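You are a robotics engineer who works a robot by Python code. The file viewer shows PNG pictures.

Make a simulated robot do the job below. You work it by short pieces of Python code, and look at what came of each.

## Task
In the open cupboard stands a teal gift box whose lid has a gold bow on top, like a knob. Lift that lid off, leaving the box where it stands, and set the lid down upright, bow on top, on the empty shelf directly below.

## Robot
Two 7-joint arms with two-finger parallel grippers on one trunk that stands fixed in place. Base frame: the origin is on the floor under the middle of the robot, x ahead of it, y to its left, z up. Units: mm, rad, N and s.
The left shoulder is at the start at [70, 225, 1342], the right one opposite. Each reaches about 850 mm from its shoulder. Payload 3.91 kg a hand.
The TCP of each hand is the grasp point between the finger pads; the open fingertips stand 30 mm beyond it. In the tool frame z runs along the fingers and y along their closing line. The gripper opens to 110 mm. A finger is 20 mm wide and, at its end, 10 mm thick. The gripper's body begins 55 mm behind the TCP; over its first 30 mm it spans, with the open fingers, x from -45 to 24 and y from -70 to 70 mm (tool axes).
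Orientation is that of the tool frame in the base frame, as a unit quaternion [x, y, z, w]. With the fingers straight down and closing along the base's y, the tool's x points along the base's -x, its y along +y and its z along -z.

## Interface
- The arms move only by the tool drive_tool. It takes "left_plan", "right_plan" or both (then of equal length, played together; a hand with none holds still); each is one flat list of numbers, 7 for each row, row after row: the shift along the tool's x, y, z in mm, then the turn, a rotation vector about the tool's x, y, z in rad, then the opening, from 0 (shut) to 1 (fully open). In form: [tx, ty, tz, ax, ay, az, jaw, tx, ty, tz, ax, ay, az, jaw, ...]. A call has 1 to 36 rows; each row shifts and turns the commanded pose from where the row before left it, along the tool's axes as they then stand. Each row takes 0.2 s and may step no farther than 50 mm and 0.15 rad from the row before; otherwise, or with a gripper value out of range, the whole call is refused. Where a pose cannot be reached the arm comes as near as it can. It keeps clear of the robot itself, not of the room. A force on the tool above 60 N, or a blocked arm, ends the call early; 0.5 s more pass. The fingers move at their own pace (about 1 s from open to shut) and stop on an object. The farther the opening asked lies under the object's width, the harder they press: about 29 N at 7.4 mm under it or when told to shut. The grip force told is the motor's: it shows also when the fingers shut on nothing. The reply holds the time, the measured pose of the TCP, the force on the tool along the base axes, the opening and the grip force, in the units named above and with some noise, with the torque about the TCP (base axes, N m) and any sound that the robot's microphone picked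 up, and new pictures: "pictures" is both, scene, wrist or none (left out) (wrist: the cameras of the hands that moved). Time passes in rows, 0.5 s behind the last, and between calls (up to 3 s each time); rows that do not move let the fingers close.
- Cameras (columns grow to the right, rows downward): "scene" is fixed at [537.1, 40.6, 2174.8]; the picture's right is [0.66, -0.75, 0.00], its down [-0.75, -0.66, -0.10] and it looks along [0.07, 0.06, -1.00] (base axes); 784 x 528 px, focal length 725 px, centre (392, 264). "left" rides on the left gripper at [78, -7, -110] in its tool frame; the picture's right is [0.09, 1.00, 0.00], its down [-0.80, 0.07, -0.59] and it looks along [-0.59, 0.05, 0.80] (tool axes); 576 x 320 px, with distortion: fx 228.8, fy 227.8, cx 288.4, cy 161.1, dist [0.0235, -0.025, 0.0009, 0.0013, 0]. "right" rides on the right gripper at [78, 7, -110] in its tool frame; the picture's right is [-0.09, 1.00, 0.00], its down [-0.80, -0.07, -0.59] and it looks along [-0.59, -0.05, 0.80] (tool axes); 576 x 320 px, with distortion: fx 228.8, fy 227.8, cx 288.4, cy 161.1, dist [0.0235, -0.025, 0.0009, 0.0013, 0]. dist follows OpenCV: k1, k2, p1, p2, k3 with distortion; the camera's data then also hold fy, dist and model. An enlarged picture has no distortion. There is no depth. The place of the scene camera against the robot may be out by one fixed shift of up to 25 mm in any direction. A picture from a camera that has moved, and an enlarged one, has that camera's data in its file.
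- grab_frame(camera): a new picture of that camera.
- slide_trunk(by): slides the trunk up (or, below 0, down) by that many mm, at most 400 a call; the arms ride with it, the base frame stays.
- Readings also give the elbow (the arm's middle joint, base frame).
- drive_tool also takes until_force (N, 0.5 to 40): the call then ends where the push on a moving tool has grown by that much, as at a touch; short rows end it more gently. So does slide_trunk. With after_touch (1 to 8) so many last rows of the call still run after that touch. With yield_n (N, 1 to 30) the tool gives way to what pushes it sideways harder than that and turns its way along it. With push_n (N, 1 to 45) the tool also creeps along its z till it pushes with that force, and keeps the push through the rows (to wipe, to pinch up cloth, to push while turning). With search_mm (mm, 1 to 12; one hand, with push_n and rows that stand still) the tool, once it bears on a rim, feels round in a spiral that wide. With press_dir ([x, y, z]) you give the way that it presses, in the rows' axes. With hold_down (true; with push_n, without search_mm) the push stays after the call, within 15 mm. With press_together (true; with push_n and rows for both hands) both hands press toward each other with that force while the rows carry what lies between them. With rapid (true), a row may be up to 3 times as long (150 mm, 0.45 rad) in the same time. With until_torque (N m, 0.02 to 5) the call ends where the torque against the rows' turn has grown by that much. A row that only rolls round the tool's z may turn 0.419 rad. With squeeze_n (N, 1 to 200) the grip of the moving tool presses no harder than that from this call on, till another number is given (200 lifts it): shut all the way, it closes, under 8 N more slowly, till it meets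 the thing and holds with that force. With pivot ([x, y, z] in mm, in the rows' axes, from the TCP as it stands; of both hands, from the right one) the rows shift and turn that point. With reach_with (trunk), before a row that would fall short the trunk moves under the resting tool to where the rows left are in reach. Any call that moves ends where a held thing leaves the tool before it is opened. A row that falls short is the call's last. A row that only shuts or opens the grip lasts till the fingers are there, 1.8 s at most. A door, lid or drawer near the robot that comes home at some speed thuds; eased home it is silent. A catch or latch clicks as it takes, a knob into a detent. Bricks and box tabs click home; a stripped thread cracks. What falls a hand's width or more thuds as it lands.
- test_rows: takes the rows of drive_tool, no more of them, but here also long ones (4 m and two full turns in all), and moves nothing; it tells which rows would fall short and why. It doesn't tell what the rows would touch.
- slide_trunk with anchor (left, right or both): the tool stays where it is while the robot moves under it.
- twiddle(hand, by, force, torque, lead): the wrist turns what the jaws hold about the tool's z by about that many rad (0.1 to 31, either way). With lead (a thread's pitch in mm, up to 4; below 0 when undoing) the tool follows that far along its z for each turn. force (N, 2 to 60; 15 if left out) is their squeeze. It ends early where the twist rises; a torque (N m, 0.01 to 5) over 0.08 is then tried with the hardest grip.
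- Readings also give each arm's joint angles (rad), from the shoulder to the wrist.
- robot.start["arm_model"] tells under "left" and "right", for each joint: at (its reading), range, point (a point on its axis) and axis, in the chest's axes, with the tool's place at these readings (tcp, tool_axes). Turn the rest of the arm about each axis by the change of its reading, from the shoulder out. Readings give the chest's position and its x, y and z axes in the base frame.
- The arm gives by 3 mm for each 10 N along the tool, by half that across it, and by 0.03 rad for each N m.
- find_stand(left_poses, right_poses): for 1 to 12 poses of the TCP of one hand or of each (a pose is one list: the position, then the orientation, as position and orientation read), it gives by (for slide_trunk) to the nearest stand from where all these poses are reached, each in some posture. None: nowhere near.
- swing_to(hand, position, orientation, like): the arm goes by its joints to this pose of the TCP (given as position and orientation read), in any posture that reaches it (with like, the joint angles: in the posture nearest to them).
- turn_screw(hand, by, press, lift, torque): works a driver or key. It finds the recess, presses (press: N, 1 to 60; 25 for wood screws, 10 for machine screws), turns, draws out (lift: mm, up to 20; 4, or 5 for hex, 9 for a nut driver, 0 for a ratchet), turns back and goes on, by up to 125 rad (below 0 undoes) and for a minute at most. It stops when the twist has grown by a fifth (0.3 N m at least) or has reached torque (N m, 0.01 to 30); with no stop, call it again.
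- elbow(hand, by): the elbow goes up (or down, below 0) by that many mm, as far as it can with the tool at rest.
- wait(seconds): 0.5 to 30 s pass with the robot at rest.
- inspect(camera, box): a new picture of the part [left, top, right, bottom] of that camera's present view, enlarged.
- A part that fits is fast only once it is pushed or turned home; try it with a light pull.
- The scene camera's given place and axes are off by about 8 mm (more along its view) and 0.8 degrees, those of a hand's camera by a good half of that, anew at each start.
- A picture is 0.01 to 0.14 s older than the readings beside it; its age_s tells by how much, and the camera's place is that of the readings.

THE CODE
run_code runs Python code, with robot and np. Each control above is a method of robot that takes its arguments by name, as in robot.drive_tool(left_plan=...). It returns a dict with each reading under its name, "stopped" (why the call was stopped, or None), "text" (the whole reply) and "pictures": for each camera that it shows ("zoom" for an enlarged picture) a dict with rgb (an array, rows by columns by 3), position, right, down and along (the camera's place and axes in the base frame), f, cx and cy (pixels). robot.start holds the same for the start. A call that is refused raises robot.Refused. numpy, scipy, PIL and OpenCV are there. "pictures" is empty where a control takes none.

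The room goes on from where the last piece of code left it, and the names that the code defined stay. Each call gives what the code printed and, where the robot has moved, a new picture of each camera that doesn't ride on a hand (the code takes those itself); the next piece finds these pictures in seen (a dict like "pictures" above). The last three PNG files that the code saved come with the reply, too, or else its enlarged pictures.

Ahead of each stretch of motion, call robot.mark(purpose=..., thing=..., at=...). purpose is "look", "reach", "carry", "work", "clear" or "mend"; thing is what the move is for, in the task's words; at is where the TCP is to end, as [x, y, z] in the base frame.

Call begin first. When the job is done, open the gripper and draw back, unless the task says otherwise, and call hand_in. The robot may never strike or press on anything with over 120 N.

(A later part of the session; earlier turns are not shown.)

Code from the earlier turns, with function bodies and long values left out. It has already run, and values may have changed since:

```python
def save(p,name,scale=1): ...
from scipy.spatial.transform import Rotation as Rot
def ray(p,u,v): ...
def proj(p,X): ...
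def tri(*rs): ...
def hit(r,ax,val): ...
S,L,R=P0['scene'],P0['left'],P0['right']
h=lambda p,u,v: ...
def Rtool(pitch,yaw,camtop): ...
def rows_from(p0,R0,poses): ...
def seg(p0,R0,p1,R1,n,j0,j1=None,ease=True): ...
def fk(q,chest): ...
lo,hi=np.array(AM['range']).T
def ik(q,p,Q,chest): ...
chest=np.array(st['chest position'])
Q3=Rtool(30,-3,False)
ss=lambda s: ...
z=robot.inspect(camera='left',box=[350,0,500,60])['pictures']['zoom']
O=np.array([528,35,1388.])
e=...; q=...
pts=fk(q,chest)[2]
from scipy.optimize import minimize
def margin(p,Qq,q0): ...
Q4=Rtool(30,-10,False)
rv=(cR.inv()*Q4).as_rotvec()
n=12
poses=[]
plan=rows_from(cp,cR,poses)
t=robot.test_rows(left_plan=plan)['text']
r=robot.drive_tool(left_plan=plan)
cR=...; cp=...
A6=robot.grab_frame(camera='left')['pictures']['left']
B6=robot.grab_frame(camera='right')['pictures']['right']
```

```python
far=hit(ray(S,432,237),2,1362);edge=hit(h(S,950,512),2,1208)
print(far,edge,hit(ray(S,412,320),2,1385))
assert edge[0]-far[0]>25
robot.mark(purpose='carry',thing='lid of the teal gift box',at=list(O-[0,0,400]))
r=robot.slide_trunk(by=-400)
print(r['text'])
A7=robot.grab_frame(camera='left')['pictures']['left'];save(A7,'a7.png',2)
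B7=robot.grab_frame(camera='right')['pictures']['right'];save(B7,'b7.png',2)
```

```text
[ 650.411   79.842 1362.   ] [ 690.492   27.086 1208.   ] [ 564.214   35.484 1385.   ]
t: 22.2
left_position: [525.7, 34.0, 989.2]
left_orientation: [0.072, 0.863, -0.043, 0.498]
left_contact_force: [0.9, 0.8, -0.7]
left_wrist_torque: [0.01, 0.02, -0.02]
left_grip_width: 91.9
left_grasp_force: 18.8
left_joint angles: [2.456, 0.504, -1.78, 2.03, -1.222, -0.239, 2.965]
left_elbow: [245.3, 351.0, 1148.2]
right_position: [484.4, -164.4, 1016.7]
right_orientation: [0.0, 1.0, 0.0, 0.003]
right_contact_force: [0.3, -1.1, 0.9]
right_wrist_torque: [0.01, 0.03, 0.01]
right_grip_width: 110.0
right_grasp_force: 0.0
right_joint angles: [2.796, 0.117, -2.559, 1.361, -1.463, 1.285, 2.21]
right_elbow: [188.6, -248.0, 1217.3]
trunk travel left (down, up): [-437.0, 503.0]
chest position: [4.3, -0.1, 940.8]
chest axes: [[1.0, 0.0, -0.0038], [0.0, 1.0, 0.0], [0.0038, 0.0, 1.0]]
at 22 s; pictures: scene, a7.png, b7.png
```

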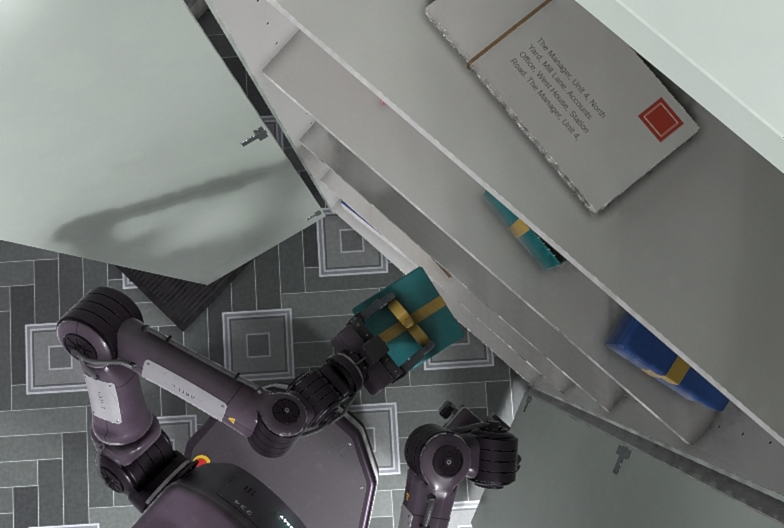

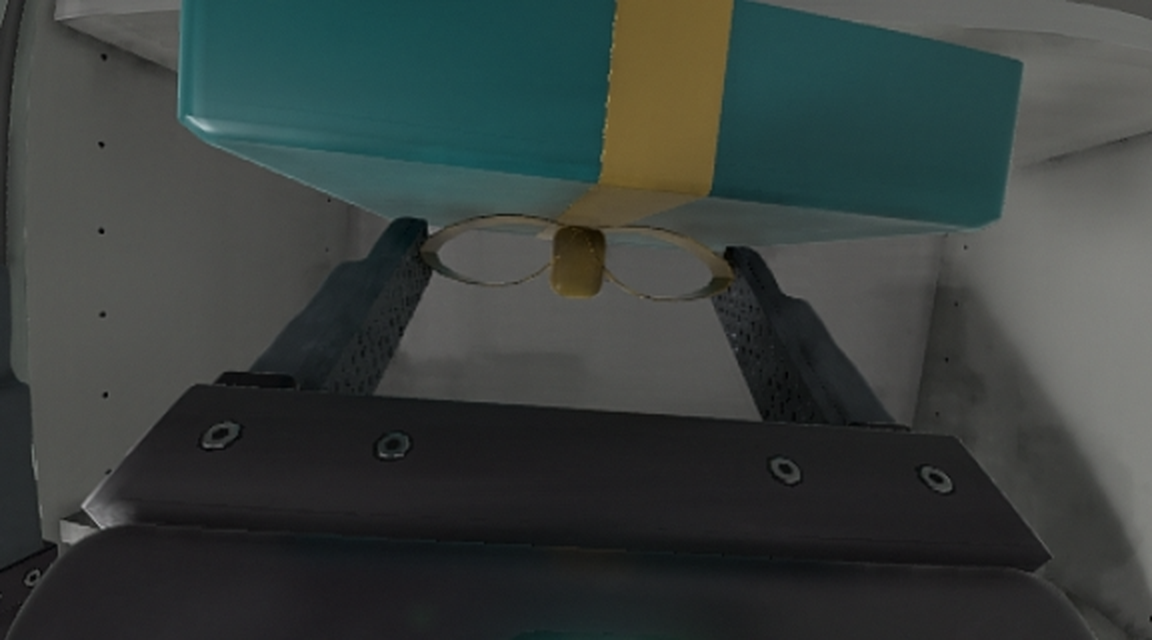

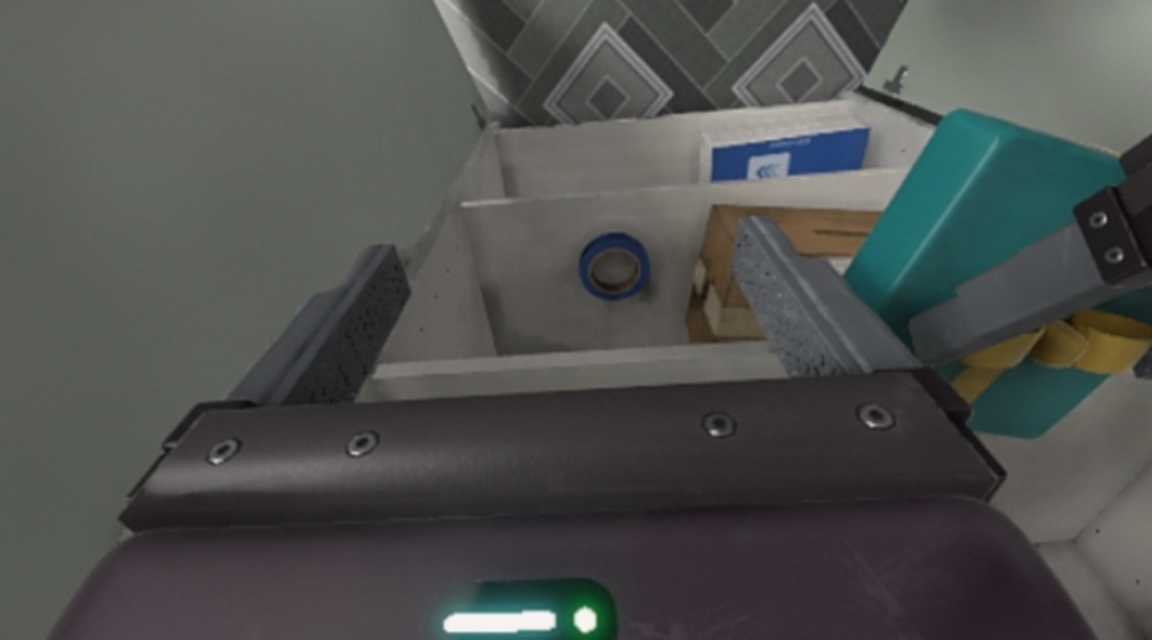

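```python
print('empty shelf right corner',tri(h(B7,371,378),h(R,468,202)),tri(h(B7,371,378),h(R,468,202),h(A7,55,20)))
print('box shelf right corner',tri(h(R,385,354),h(A7,62,540)))
def edge_xz(obs):
    A=[];b=[]
    for o,d in obs:
        nrm=np.array([d[2],-d[0]]);nrm/=np.linalg.norm(nrm);A.append(nrm);b.append(nrm@o[[0,2]])
    s=np.linalg.lstsq(np.array(A),np.array(b),rcond=None)[0];return s,np.array(A)@s-b
print(edge_xz([h(B7,600,364),h(R,600,187),h(A7,1100,38),h(A7,55,20),h(L,500,184)]))
Z7=robot.inspect(camera='right',box=[170,160,290,215])['pictures']['zoom'];save(Z7,'z1.png',2)
Z7b=robot.inspect(camera='left',box=[0,0,100,55])['pictures']['zoom'];save(Z7b,'z2.png',2)
Z7c=robot.inspect(camera='left',box=[456,0,576,66])['pictures']['zoom'];save(Z7c,'z3.png',2)
```

```text
empty shelf right corner (array([ 662.92 , -354.741,  842.608]), [3.4, 3.4]) (array([ 666.494, -359.687,  831.866]), [4.4, 5.3, 5.0])
box shelf right corner (array([ 661.079, -359.23 , 1208.039]), [2.0, 2.0])
(array([664.688, 832.139]), array([ 4.977, -1.403,  0.908, -3.715, -1.099]))
at 22 s; pictures: z1.png, z2.png, z3.png
```

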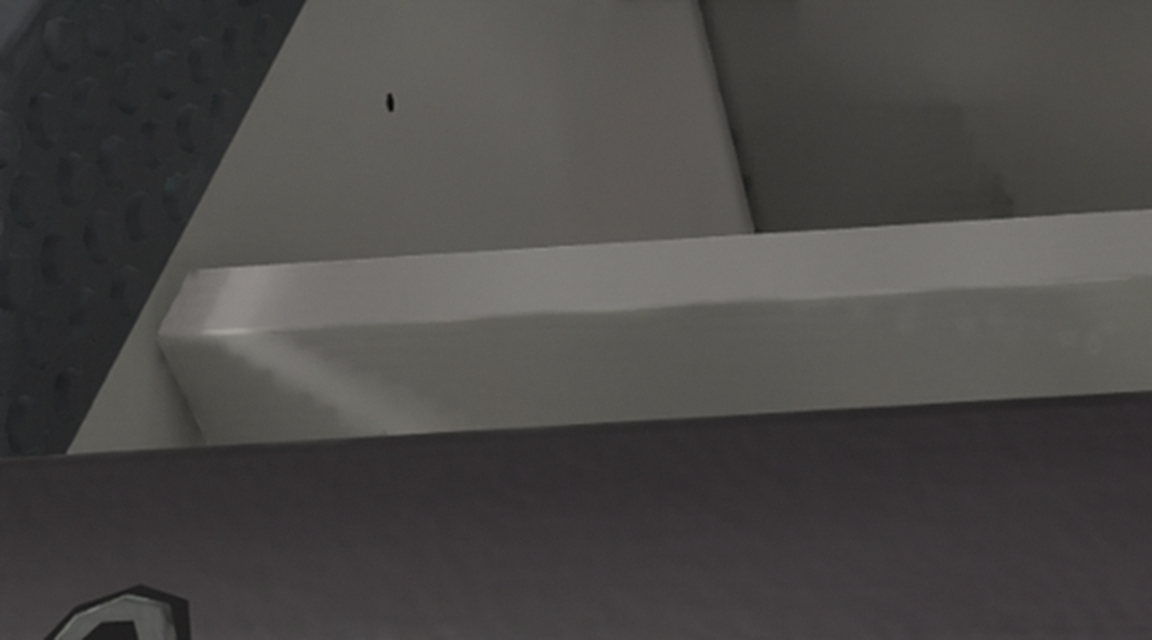

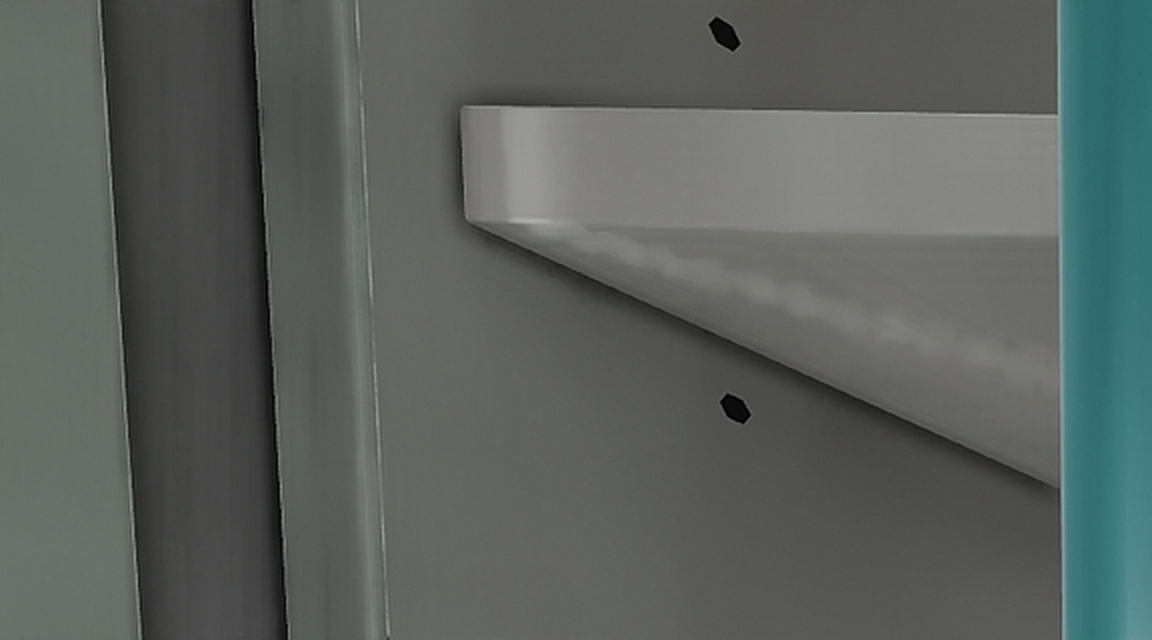

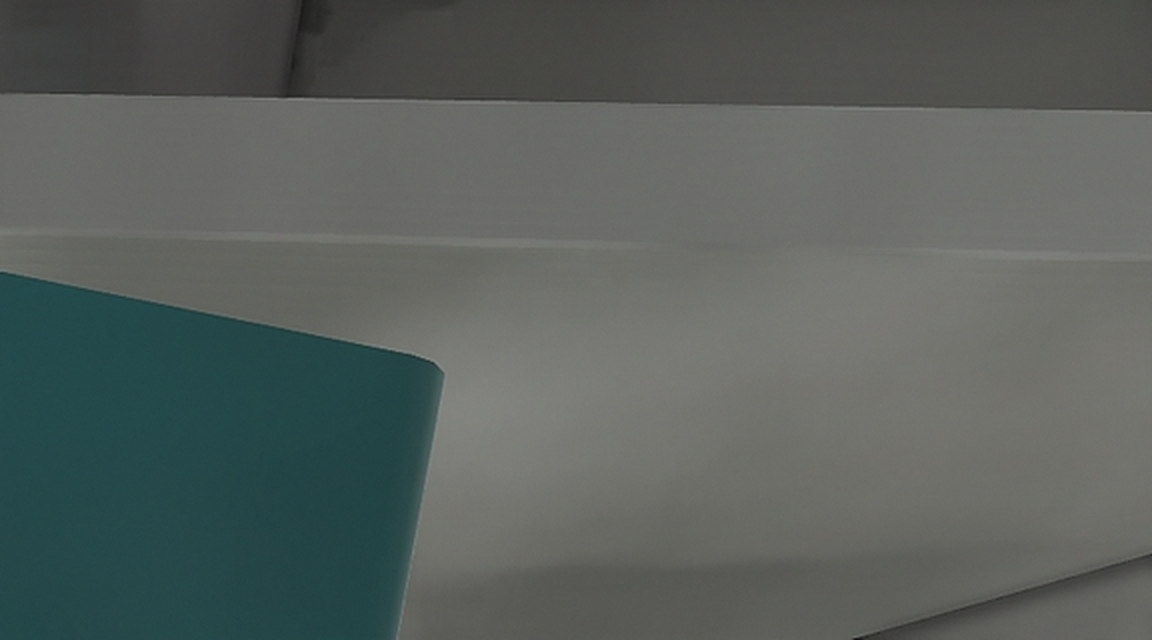

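```python
cp=O-[0,0,400]
H=np.array([771,-4,916.]);rv=(cR.inv()*Q3).as_rotvec()
n=13;poses=[]
for i in range(1,n+1):
    a=ss(i/n/0.95);b=ss((i/n-0.15)/0.85)
    poses.append((cp+(H-cp)*np.array([a,a,b]),cR*Rot.from_rotvec(rv*a),0))
plan=rows_from(cp,cR,poses)
t=robot.test_rows(left_plan=rows_from(cp,cR,poses+[(H-[0,0,40],Q3,0)]))['text'];print(t)
assert t.startswith('every')
robot.mark(purpose='carry',thing='lid of the teal gift box',at=[771,-4,892])
r=robot.drive_tool(left_plan=plan)
print(r['stopped'],r['left_position'],r['left_contact_force'],r['left_grip_width'])
assert r['stopped'] is None
cp,cR=H.copy(),Q3
r=robot.drive_tool(left_plan=rows_from(cp,cR,seg(cp,cR,H-[0,0,40],cR,16,0,ease=False)),until_force=3)
print(r['text'])
A8=robot.grab_frame(camera='left')['pictures']['left'];save(A8,'a8.png',2)
Z8=robot.inspect(camera='left',box=[430,0,550,66])['pictures']['zoom'];save(Z8,'z3.png',2)
```

```text
every row is in reach
None [768.4, -5.8, 916.3] [0.1, 0.4, -0.2] 91.9
t: 27.9
left_position: [769.0, -5.1, 894.5]
left_orientation: [0.024, 0.865, -0.015, 0.5]
left_contact_force: [-0.2, -0.1, 1.5]
left_wrist_torque: [0.04, -0.04, 0.01]
left_grip_width: 91.9
left_grasp_force: 18.8
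left_joint angles: [2.009, 0.049, -2.021, 1.03, -0.819, -0.278, 2.548]
left_elbow: [345.9, 223.8, 1062.4]
right_position: [482.8, -164.7, 1017.0]
right_orientation: [0.0, 1.0, 0.0, 0.002]
right_contact_force: [0.3, 1.0, 0.1]
right_wrist_torque: [-0.06, 0.0, -0.02]
right_grip_width: 110.0
right_grasp_force: 0.1
right_joint angles: [2.798, 0.119, -2.557, 1.365, -1.464, 1.285, 2.211]
right_elbow: [188.6, -246.6, 1219.5]
left joints allow a turn about the tool's z of: [5.934, -3.142]
trunk travel left (down, up): [-437.0, 503.0]
chest position: [4.4, -0.5, 940.6]
chest axes: [[1.0, 0.0, -0.0046], [0.0, 1.0, 0.0005], [0.0046, -0.0005, 1.0]]
stopped in row 11 (left hand): the force on the tool changed by as much as was asked; the commanded pose now lies on the row's line, as far along as the tool got
at 28 s; pictures: scene, a8.png, z3.png
```

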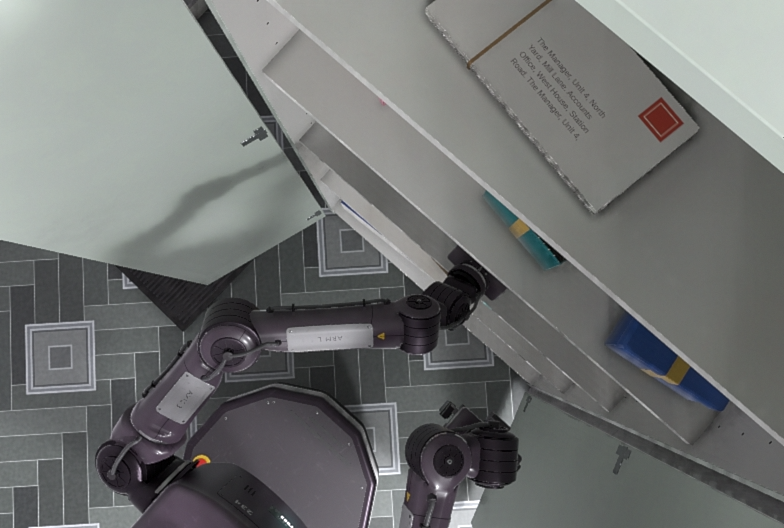

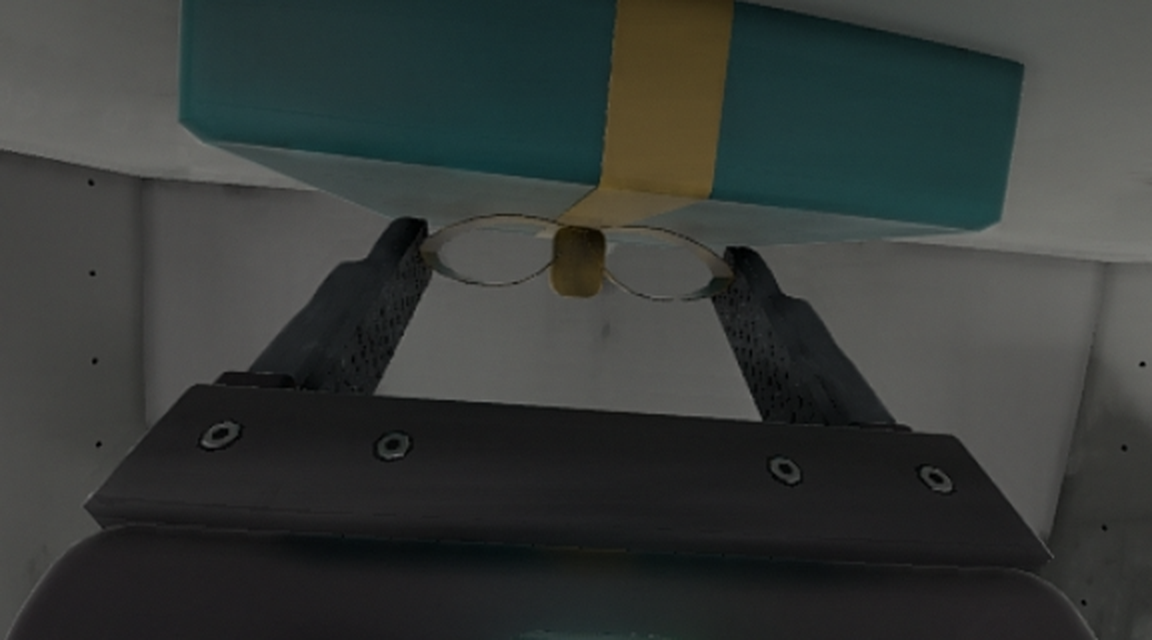

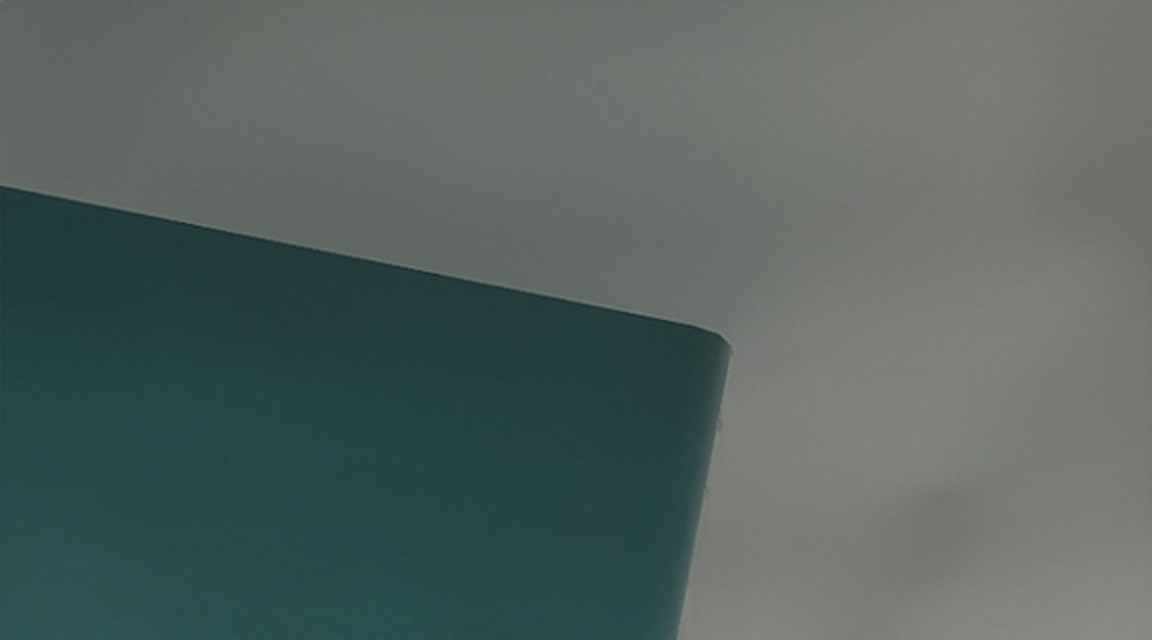

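```python
cp=np.array([771,-4,894.]);E=np.array([585,25,975.])
robot.mark(purpose='clear',thing='lid of the teal gift box',at=list(E))
r=robot.drive_tool(left_plan=[0,0,0,0,0,0,1])
print(r['stopped'],r['left_position'],r['left_contact_force'],r['left_grip_width'])
assert r['left_grip_width']>106
Q5=Rtool(30,-8,False);rv=(cR.inv()*Q5).as_rotvec()
n=11;poses=[]
for i in range(1,n+1):
    s=i/n;a=ss(s);b=ss((s-0.3)/0.7);c=ss(s/0.8)
    poses.append((cp+(E-cp)*np.array([a,b,c]),cR*Rot.from_rotvec(rv*b),1))
plan=rows_from(cp,cR,poses)
t=robot.test_rows(left_plan=plan)['text'];print(t)
assert t.startswith('every')
r=robot.drive_tool(left_plan=plan)
print(r['text'])
A9=robot.grab_frame(camera='left')['pictures']['left'];save(A9,'a9.png',2)
z=robot.inspect(camera='scene',box=[460,160,640,290]);save(z['pictures']['zoom'],'z1.png')
```

```text
None [768.8, -4.8, 894.5] [0.4, -0.5, -0.5] 109.5
every row is in reach
t: 32.3
left_position: [582.0, 24.7, 977.0]
left_orientation: [0.058, 0.863, -0.034, 0.501]
left_contact_force: [1.1, 0.1, -0.3]
left_wrist_torque: [0.03, 0.0, 0.01]
left_grip_width: 109.5
left_grasp_force: 0.1
left_joint angles: [2.327, 0.429, -1.801, 1.841, -1.173, -0.33, 2.855]
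left_elbow: [277.7, 332.5, 1131.2]
right_position: [482.6, -164.4, 1017.1]
right_orientation: [0.0, 1.0, 0.0, 0.002]
right_contact_force: [-0.4, 0.5, -0.9]
right_wrist_torque: [0.03, 0.01, -0.01]
right_grip_width: 110.0
right_grasp_force: 0.1
right_joint angles: [2.794, 0.119, -2.555, 1.363, -1.463, 1.281, 2.213]
right_elbow: [189.2, -250.3, 1218.7]
left joints allow a turn about the tool's z of: [6.283, -0.175]
trunk travel left (down, up): [-437.0, 503.0]
chest position: [4.2, -0.9, 941.9]
chest axes: [[1.0, 0.0, -0.0039], [0.0, 1.0, 0.0001], [0.0039, -0.0001, 1.0]]
at 32 s; pictures: scene, a9.png, z1.png
```

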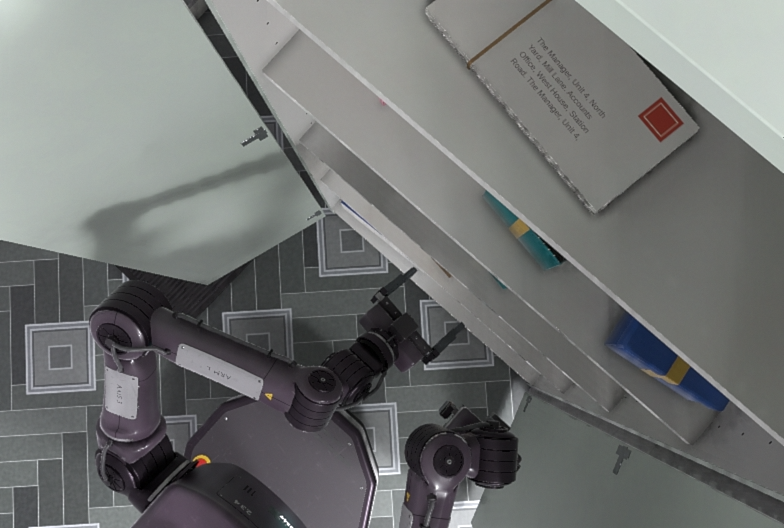

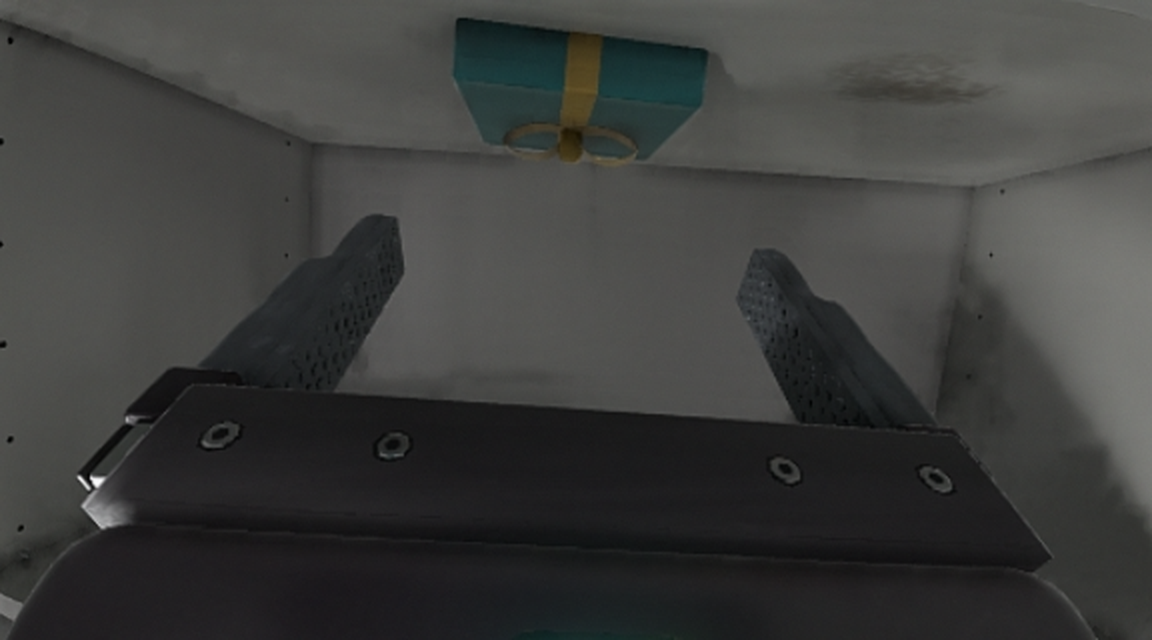

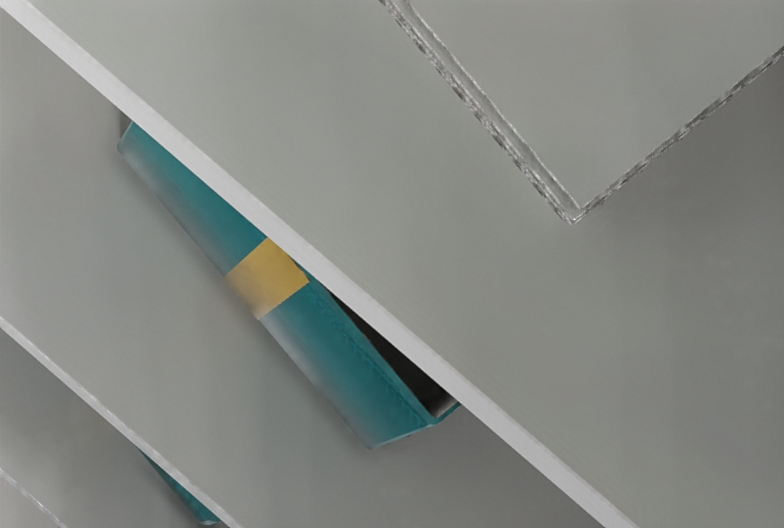

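Request:
hand_in()

```text
Handed in.
```

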